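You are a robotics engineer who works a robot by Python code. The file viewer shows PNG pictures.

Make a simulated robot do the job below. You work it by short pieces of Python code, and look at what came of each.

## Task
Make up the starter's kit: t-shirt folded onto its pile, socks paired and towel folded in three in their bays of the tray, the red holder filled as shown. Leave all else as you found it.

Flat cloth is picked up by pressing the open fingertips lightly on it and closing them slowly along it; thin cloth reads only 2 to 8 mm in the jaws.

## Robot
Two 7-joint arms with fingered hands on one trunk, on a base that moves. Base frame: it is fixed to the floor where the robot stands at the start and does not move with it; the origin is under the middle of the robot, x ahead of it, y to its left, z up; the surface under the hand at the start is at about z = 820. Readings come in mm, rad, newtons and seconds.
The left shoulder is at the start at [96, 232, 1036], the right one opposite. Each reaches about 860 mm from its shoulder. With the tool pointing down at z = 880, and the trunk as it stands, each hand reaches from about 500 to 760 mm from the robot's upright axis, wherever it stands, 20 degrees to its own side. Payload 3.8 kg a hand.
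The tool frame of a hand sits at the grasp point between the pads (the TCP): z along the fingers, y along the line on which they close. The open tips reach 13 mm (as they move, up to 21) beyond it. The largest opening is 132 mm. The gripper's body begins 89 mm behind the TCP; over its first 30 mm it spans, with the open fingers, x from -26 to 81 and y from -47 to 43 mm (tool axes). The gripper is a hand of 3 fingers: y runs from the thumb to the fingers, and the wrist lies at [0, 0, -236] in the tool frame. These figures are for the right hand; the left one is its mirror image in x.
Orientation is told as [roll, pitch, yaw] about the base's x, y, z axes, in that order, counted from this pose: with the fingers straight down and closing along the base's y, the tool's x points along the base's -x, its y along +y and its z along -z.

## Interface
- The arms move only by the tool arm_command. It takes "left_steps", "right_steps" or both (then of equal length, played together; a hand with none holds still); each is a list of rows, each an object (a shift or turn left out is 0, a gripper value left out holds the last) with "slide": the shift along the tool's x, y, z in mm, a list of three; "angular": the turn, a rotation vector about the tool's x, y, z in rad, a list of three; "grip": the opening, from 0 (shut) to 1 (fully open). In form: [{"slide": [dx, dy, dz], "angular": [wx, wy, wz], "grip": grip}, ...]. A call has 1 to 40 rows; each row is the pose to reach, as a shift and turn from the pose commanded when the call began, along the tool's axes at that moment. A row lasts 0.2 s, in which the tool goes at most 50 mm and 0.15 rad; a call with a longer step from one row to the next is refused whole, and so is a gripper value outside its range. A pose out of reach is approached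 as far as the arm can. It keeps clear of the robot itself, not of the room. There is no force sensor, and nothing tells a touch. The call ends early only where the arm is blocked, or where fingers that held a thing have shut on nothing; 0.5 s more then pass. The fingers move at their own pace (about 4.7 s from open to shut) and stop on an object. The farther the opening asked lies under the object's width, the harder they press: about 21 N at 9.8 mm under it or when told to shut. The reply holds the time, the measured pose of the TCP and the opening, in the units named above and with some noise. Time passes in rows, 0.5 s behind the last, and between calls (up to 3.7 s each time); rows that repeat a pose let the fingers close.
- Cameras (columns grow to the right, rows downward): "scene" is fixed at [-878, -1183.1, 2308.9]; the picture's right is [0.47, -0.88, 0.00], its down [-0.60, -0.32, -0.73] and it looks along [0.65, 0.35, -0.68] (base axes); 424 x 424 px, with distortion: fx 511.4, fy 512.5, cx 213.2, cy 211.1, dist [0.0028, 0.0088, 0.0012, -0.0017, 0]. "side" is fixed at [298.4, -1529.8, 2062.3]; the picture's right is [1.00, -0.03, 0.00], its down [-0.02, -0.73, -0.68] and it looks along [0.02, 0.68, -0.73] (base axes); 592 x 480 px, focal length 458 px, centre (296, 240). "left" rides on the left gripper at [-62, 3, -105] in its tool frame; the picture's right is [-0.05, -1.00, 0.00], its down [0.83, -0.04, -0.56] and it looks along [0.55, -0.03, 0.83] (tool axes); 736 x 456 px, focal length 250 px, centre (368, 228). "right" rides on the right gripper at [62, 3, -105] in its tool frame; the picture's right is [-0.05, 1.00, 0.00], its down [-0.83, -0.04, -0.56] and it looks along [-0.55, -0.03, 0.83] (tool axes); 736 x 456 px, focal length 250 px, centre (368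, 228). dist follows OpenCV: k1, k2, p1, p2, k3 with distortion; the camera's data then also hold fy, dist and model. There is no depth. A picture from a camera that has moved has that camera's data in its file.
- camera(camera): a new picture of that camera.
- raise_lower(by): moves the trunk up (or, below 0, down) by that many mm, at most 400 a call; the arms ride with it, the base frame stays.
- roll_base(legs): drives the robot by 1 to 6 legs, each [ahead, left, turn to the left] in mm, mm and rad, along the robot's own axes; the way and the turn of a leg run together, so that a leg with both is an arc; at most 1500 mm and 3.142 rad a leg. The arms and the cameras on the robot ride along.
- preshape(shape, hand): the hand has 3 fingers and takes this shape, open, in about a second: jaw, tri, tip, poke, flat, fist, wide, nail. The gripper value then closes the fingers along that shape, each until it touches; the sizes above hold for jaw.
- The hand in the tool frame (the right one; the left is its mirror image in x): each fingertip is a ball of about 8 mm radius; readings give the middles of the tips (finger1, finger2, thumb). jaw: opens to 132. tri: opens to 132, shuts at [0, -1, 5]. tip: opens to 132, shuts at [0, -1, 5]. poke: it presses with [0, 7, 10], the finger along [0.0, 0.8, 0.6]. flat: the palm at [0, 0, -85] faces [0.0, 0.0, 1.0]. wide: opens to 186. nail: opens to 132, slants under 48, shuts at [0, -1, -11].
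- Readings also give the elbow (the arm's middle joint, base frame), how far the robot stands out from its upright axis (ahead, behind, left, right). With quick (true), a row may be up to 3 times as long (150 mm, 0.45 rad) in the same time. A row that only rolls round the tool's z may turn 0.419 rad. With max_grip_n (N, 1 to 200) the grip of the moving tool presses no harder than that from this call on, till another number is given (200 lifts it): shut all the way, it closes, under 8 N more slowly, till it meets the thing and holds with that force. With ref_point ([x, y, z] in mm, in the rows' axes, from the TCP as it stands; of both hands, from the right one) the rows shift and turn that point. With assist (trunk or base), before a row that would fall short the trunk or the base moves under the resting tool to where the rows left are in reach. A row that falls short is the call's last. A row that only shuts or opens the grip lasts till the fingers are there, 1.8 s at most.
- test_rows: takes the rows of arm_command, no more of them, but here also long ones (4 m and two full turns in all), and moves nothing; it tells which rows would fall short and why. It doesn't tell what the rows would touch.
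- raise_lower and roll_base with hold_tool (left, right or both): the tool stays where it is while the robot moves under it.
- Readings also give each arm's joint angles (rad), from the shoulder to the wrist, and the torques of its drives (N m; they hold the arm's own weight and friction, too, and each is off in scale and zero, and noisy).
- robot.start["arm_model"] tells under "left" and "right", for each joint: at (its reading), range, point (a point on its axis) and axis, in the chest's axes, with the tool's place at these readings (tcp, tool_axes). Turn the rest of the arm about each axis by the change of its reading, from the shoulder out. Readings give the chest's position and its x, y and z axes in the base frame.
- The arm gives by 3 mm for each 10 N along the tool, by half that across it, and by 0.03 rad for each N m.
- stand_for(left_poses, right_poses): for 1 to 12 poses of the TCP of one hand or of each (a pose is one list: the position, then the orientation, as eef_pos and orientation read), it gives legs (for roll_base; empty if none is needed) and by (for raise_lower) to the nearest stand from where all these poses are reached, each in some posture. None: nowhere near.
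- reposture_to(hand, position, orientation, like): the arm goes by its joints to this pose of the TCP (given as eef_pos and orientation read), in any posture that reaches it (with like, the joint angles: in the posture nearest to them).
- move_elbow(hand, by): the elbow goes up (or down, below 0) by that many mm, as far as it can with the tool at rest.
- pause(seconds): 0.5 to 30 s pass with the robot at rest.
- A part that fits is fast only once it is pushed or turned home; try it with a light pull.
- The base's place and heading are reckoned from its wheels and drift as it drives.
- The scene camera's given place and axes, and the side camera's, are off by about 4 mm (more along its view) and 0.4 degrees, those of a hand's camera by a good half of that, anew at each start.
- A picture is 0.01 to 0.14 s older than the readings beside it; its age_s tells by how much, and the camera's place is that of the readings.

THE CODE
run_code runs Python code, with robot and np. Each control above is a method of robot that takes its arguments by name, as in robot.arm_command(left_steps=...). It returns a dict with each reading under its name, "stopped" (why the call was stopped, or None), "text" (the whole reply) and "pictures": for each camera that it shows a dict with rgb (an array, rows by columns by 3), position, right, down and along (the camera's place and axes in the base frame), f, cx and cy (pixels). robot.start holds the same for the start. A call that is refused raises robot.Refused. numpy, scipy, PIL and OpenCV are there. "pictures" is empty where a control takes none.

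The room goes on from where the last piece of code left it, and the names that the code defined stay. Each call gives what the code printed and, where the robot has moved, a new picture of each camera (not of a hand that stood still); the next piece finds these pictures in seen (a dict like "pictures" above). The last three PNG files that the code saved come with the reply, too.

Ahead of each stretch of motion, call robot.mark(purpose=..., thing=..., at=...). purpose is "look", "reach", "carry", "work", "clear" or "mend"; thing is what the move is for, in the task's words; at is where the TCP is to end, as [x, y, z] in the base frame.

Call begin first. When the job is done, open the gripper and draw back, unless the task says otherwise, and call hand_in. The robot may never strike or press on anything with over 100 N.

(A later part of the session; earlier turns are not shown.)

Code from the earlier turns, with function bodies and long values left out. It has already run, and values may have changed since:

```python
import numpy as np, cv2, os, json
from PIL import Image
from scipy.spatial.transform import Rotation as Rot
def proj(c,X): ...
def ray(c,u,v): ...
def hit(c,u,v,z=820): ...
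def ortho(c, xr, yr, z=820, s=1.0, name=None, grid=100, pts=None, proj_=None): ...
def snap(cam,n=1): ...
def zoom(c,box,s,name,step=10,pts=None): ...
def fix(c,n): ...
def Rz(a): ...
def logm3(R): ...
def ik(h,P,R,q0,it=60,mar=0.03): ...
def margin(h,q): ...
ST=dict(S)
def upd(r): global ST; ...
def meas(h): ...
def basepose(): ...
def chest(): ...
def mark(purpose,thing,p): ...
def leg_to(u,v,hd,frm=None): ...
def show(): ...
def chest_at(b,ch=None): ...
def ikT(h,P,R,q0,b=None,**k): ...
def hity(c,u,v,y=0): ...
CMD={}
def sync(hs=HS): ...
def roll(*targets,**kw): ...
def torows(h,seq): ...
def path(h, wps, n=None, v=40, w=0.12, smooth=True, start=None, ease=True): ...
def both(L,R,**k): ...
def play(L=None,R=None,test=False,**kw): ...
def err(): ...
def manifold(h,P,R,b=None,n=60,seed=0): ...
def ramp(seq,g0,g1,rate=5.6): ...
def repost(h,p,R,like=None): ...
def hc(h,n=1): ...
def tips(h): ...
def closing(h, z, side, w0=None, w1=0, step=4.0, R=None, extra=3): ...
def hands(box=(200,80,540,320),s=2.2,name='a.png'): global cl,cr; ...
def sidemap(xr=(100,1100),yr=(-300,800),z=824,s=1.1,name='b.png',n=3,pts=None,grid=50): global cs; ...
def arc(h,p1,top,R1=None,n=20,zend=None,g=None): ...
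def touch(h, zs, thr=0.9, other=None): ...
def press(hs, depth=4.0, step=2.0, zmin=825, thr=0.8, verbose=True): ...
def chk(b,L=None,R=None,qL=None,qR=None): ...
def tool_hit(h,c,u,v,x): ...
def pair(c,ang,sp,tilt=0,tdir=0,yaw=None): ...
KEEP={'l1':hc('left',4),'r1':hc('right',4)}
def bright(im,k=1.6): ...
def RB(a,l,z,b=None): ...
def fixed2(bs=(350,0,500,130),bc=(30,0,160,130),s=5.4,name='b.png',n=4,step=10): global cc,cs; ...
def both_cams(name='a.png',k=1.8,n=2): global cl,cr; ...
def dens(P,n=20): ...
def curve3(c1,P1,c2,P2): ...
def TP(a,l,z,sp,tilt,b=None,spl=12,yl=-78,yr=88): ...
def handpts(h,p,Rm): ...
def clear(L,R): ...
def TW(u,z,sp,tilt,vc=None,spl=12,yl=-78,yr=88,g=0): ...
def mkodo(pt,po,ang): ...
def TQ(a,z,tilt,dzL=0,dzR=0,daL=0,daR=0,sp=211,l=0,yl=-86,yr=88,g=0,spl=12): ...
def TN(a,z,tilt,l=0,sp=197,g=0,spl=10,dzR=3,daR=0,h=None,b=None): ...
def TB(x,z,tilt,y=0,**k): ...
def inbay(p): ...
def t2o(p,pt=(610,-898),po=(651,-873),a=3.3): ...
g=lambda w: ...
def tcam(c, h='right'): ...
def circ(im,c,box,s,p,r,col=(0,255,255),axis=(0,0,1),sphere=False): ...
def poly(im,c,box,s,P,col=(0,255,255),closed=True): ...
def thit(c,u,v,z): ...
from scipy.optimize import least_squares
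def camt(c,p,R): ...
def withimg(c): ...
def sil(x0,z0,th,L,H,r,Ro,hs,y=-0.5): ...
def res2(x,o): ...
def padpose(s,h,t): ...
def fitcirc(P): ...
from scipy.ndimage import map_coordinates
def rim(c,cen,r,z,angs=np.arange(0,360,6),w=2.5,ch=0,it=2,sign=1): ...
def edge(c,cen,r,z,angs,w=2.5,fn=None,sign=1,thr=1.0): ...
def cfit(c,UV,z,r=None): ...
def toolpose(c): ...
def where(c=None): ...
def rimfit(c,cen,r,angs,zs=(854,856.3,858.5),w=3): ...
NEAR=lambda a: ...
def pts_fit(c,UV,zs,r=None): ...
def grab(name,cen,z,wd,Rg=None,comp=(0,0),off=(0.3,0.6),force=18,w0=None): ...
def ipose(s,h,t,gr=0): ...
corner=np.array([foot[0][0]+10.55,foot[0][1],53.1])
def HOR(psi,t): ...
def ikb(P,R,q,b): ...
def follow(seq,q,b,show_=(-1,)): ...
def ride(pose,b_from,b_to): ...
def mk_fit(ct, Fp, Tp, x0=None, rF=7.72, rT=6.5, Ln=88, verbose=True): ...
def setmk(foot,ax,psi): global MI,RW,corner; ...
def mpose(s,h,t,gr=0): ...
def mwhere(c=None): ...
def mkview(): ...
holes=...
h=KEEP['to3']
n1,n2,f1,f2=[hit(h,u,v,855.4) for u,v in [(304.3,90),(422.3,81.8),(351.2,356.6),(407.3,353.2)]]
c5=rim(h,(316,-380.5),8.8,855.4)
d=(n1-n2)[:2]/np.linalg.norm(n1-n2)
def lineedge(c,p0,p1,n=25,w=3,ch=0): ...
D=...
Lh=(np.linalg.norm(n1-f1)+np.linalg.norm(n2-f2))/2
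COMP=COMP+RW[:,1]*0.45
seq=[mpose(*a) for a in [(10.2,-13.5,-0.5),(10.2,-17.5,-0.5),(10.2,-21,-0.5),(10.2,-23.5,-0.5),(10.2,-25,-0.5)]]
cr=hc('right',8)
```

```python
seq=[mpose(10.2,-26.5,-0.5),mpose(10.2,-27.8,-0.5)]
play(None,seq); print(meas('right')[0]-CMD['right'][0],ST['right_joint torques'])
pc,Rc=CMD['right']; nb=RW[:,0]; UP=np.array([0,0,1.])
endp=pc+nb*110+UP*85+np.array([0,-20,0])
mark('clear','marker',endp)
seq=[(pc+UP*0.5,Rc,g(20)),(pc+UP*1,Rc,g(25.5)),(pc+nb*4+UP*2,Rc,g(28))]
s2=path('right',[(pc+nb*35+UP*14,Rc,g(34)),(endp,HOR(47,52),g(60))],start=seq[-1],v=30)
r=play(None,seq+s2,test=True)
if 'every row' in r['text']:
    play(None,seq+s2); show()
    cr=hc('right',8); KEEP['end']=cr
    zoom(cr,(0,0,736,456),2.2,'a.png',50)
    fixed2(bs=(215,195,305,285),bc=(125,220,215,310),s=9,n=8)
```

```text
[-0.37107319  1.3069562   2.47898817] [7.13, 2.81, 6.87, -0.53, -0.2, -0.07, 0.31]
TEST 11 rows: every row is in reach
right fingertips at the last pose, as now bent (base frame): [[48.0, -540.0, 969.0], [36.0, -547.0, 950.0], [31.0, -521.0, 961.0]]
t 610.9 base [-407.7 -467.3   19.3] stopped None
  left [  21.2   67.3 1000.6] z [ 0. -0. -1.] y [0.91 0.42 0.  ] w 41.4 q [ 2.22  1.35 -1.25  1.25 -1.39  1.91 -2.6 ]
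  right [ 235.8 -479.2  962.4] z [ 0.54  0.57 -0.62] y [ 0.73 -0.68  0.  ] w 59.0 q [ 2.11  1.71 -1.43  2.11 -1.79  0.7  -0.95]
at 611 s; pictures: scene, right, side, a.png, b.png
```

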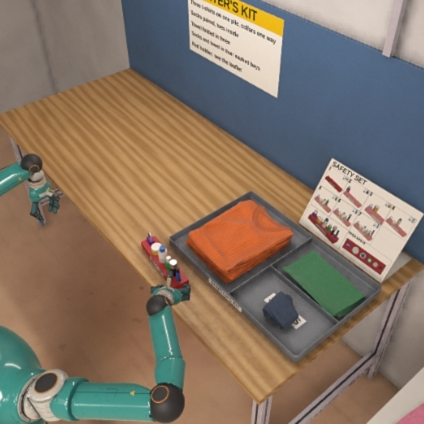

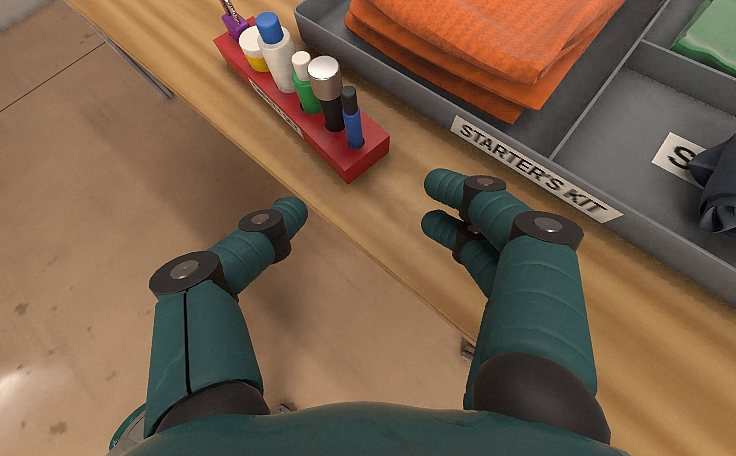

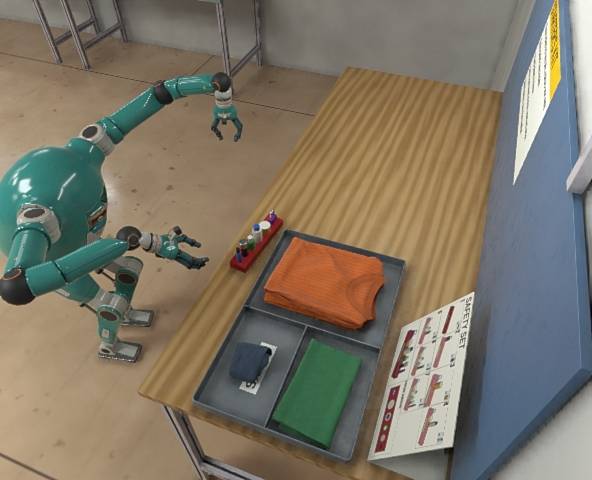

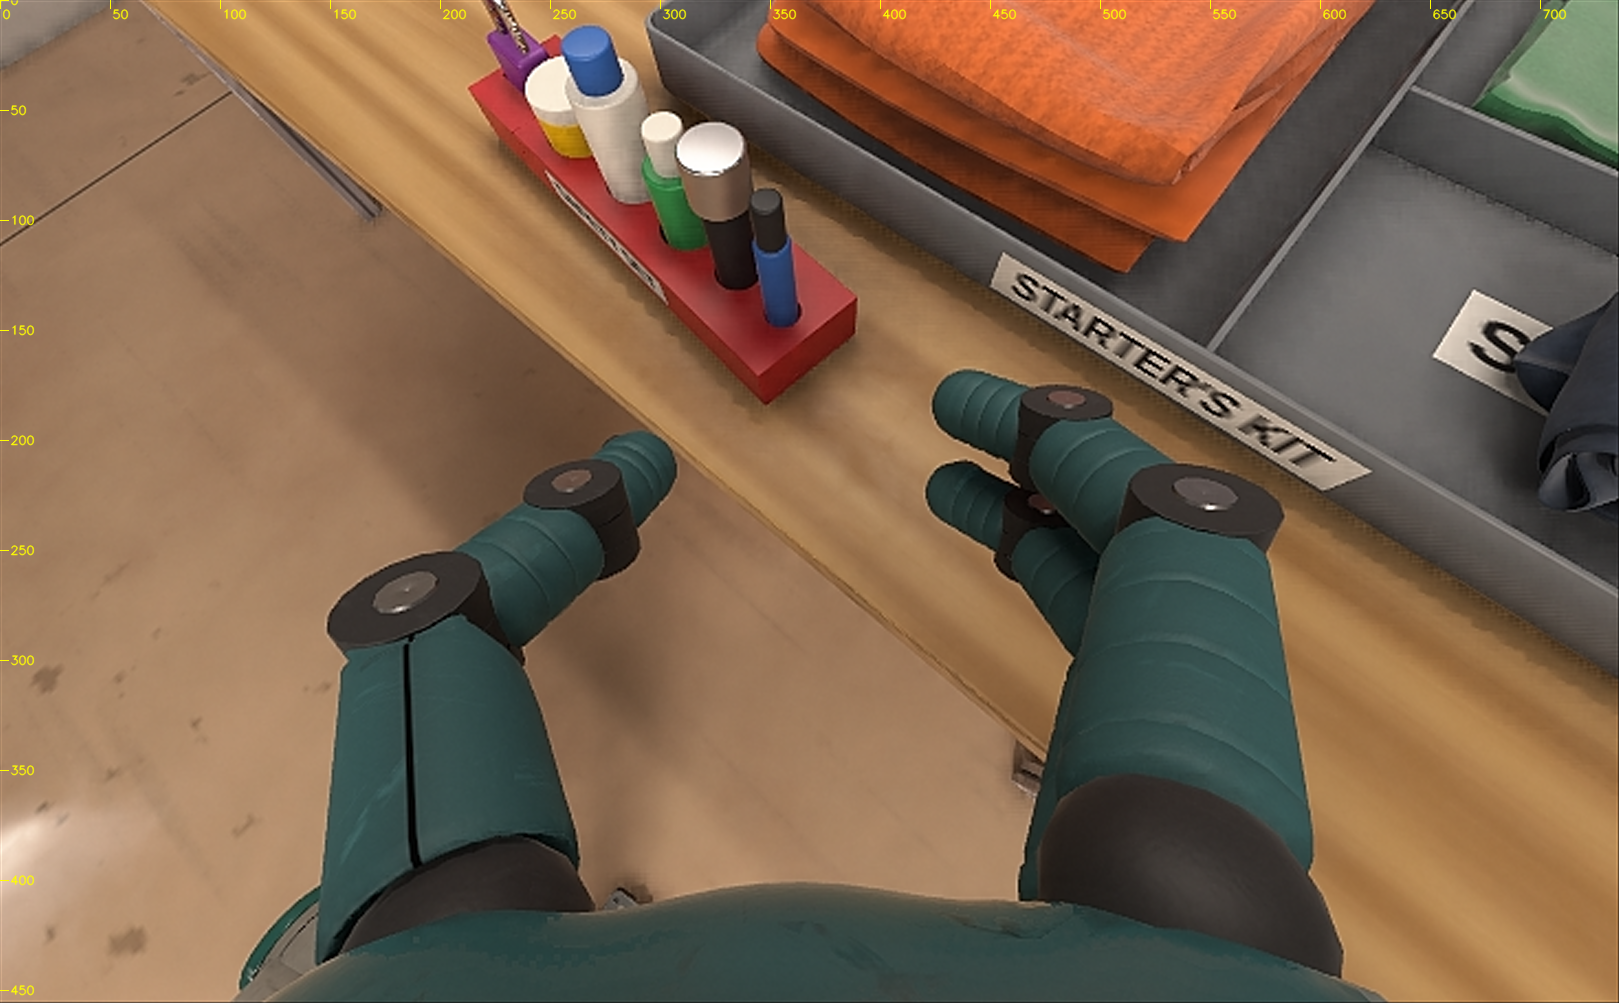

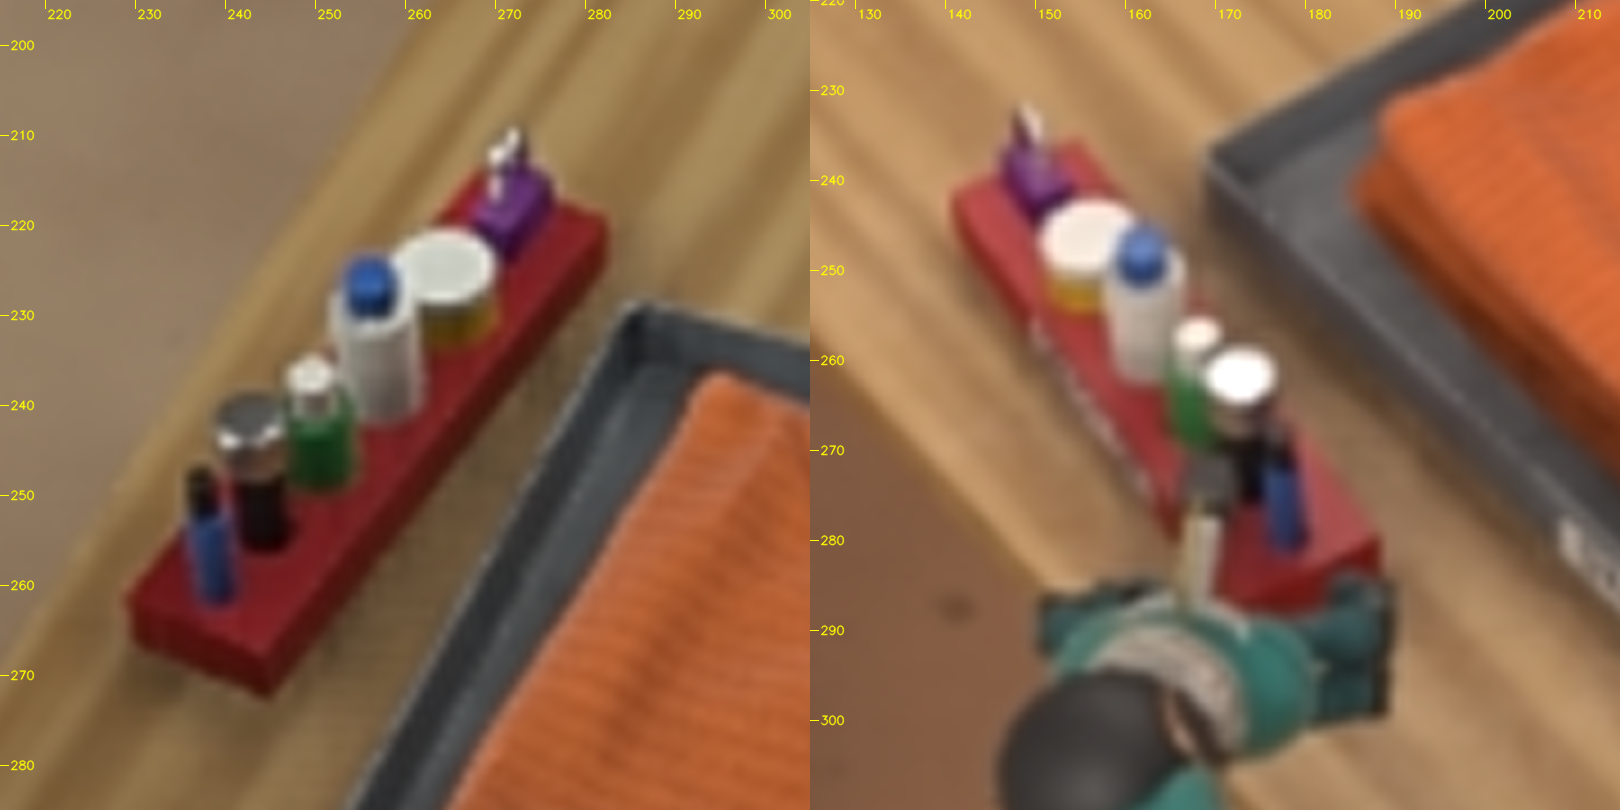

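```python
cs=fix(snap('side',10),'side'); cc=fix(snap('scene',10),'scene')
a=zoom(cs,(130,190,490,480),2.6,None,0); b=zoom(cc,(120,130,424,420),2.6,None,0)
Image.fromarray(np.clip(np.hstack([a*1.35,b*1.1]),0,255).astype(np.uint8)).save('a.png')
Image.fromarray(np.clip(ortho(cs,(220,900),(-930,-130),850,1.7,None,100)*1.4,0,255).astype(np.uint8)).save('b.png')
zoom(cc,(175,0,295,105),9,'c.png',0); show()
```

```text
t 610.9 base [-407.7 -467.3   19.3] stopped None
  left [  21.2   67.3 1000.6] z [ 0. -0. -1.] y [0.91 0.42 0.  ] w 41.4 q [ 2.22  1.35 -1.25  1.25 -1.39  1.91 -2.6 ]
  right [ 235.8 -479.2  962.4] z [ 0.54  0.57 -0.62] y [ 0.73 -0.68  0.  ] w 59.0 q [ 2.11  1.71 -1.43  2.11 -1.79  0.7  -0.95]
at 611 s; pictures: a.png, b.png, c.png
```

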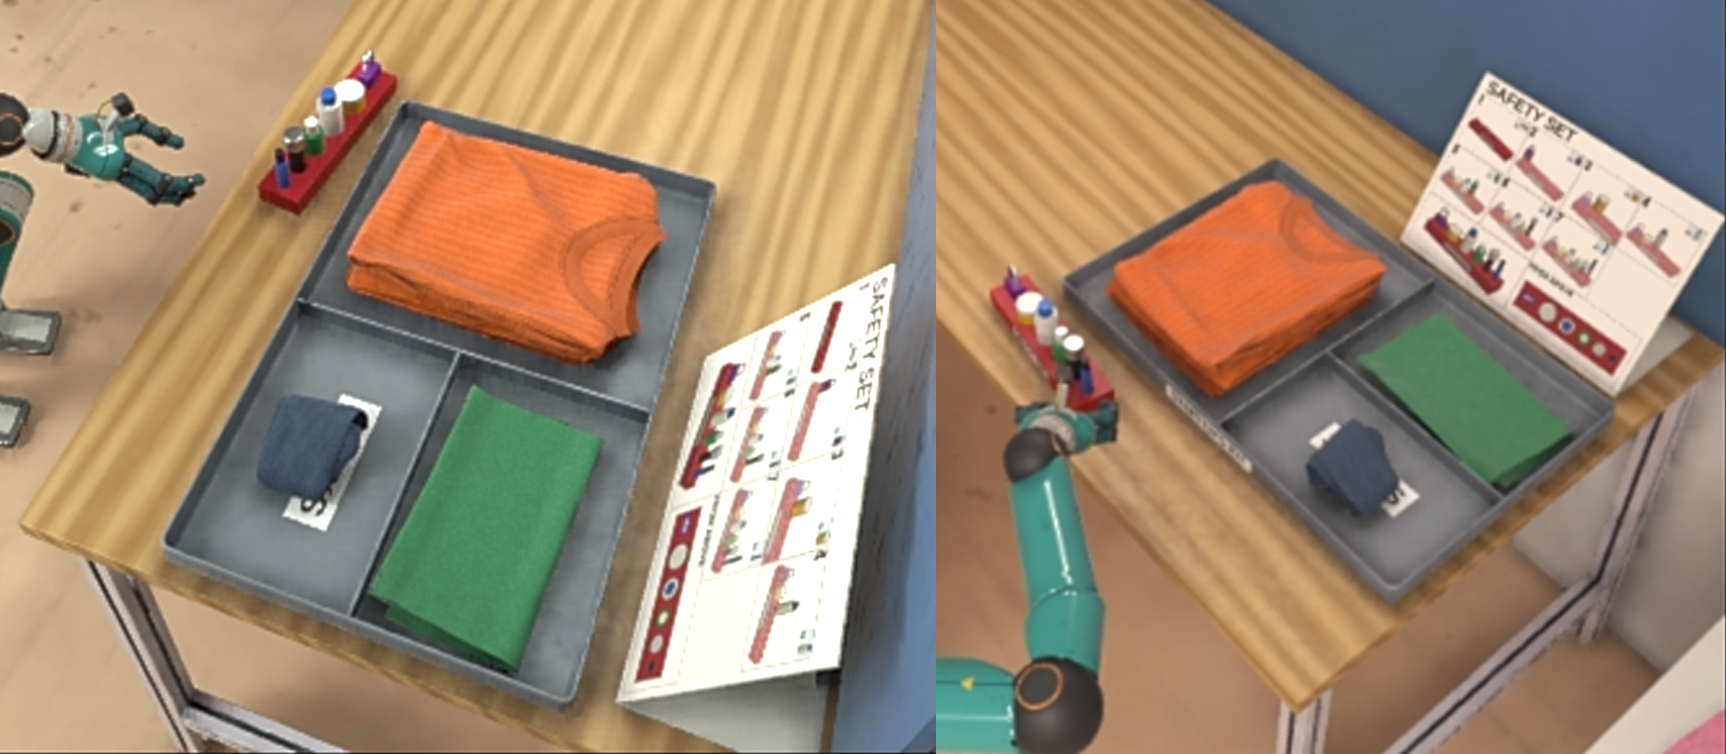

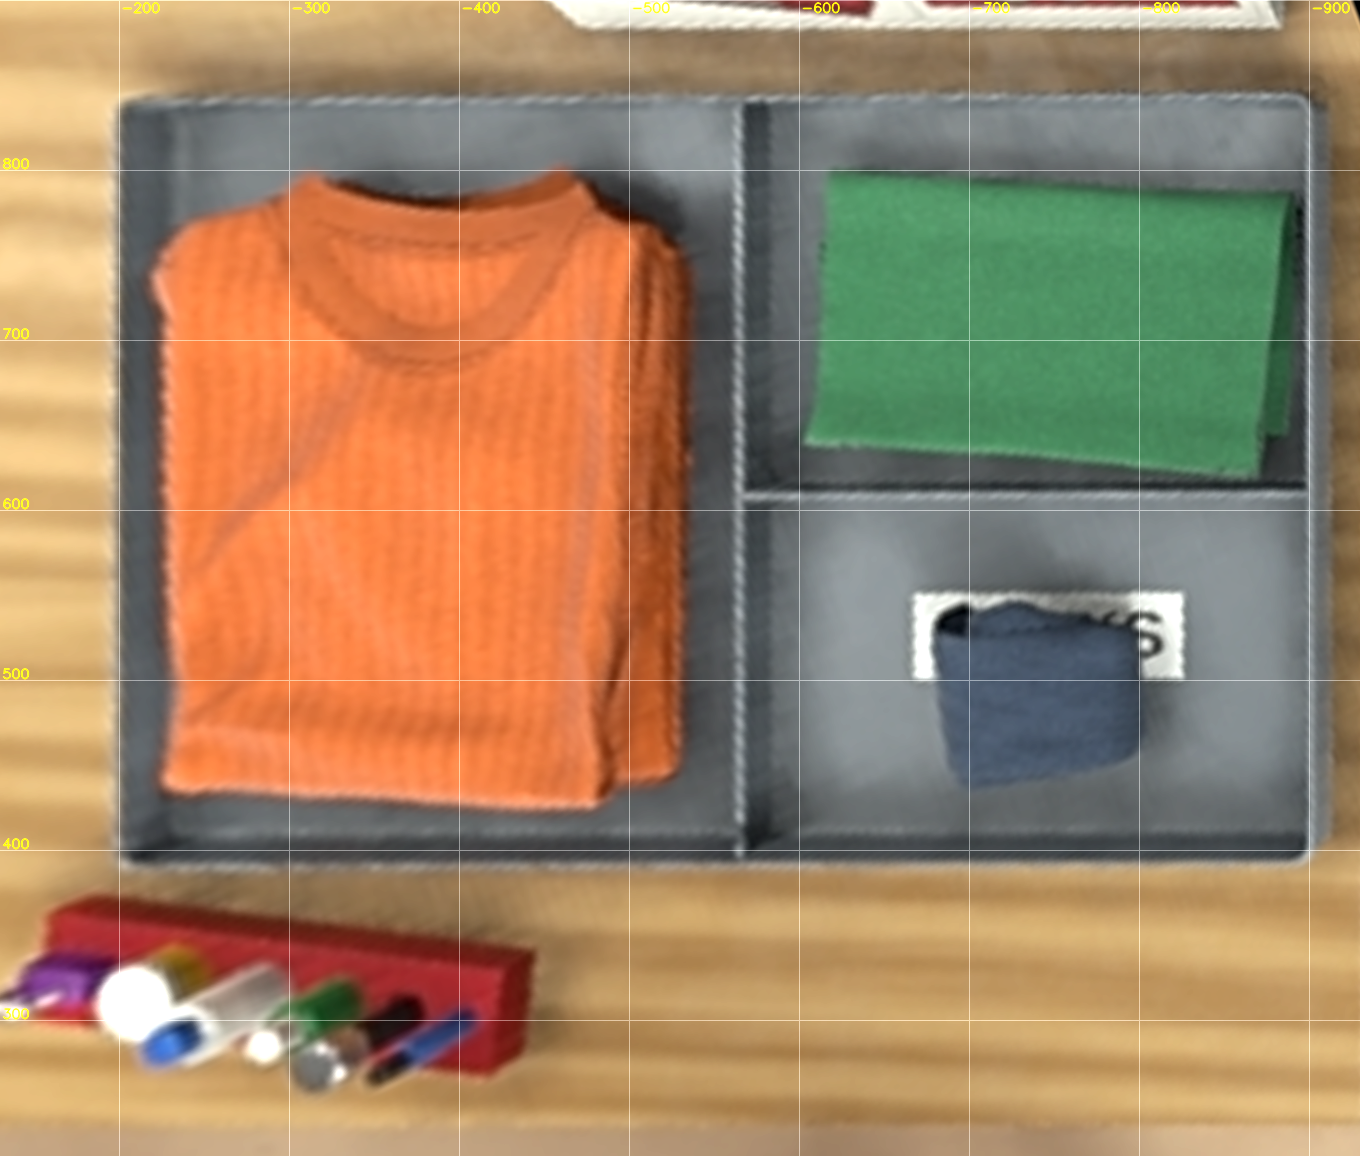

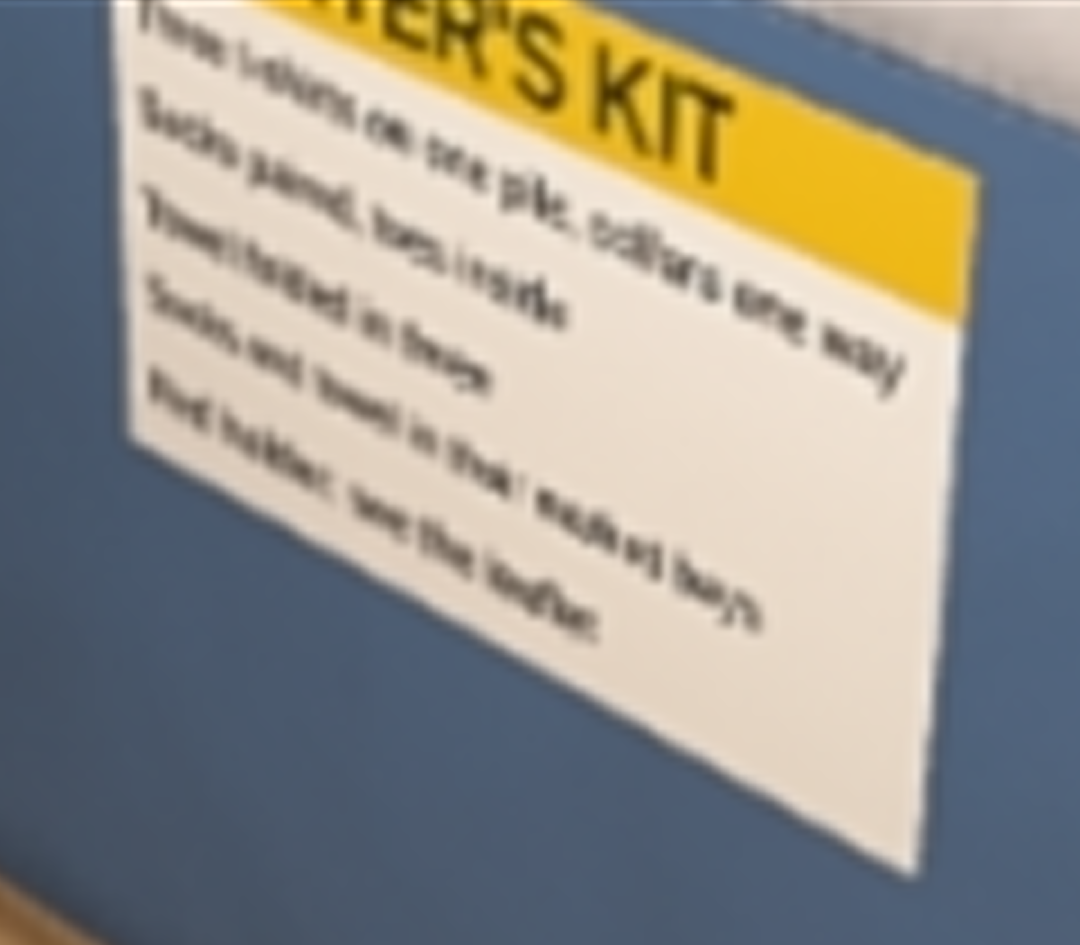

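Request:
hand_in()

```text
Handed in.
```

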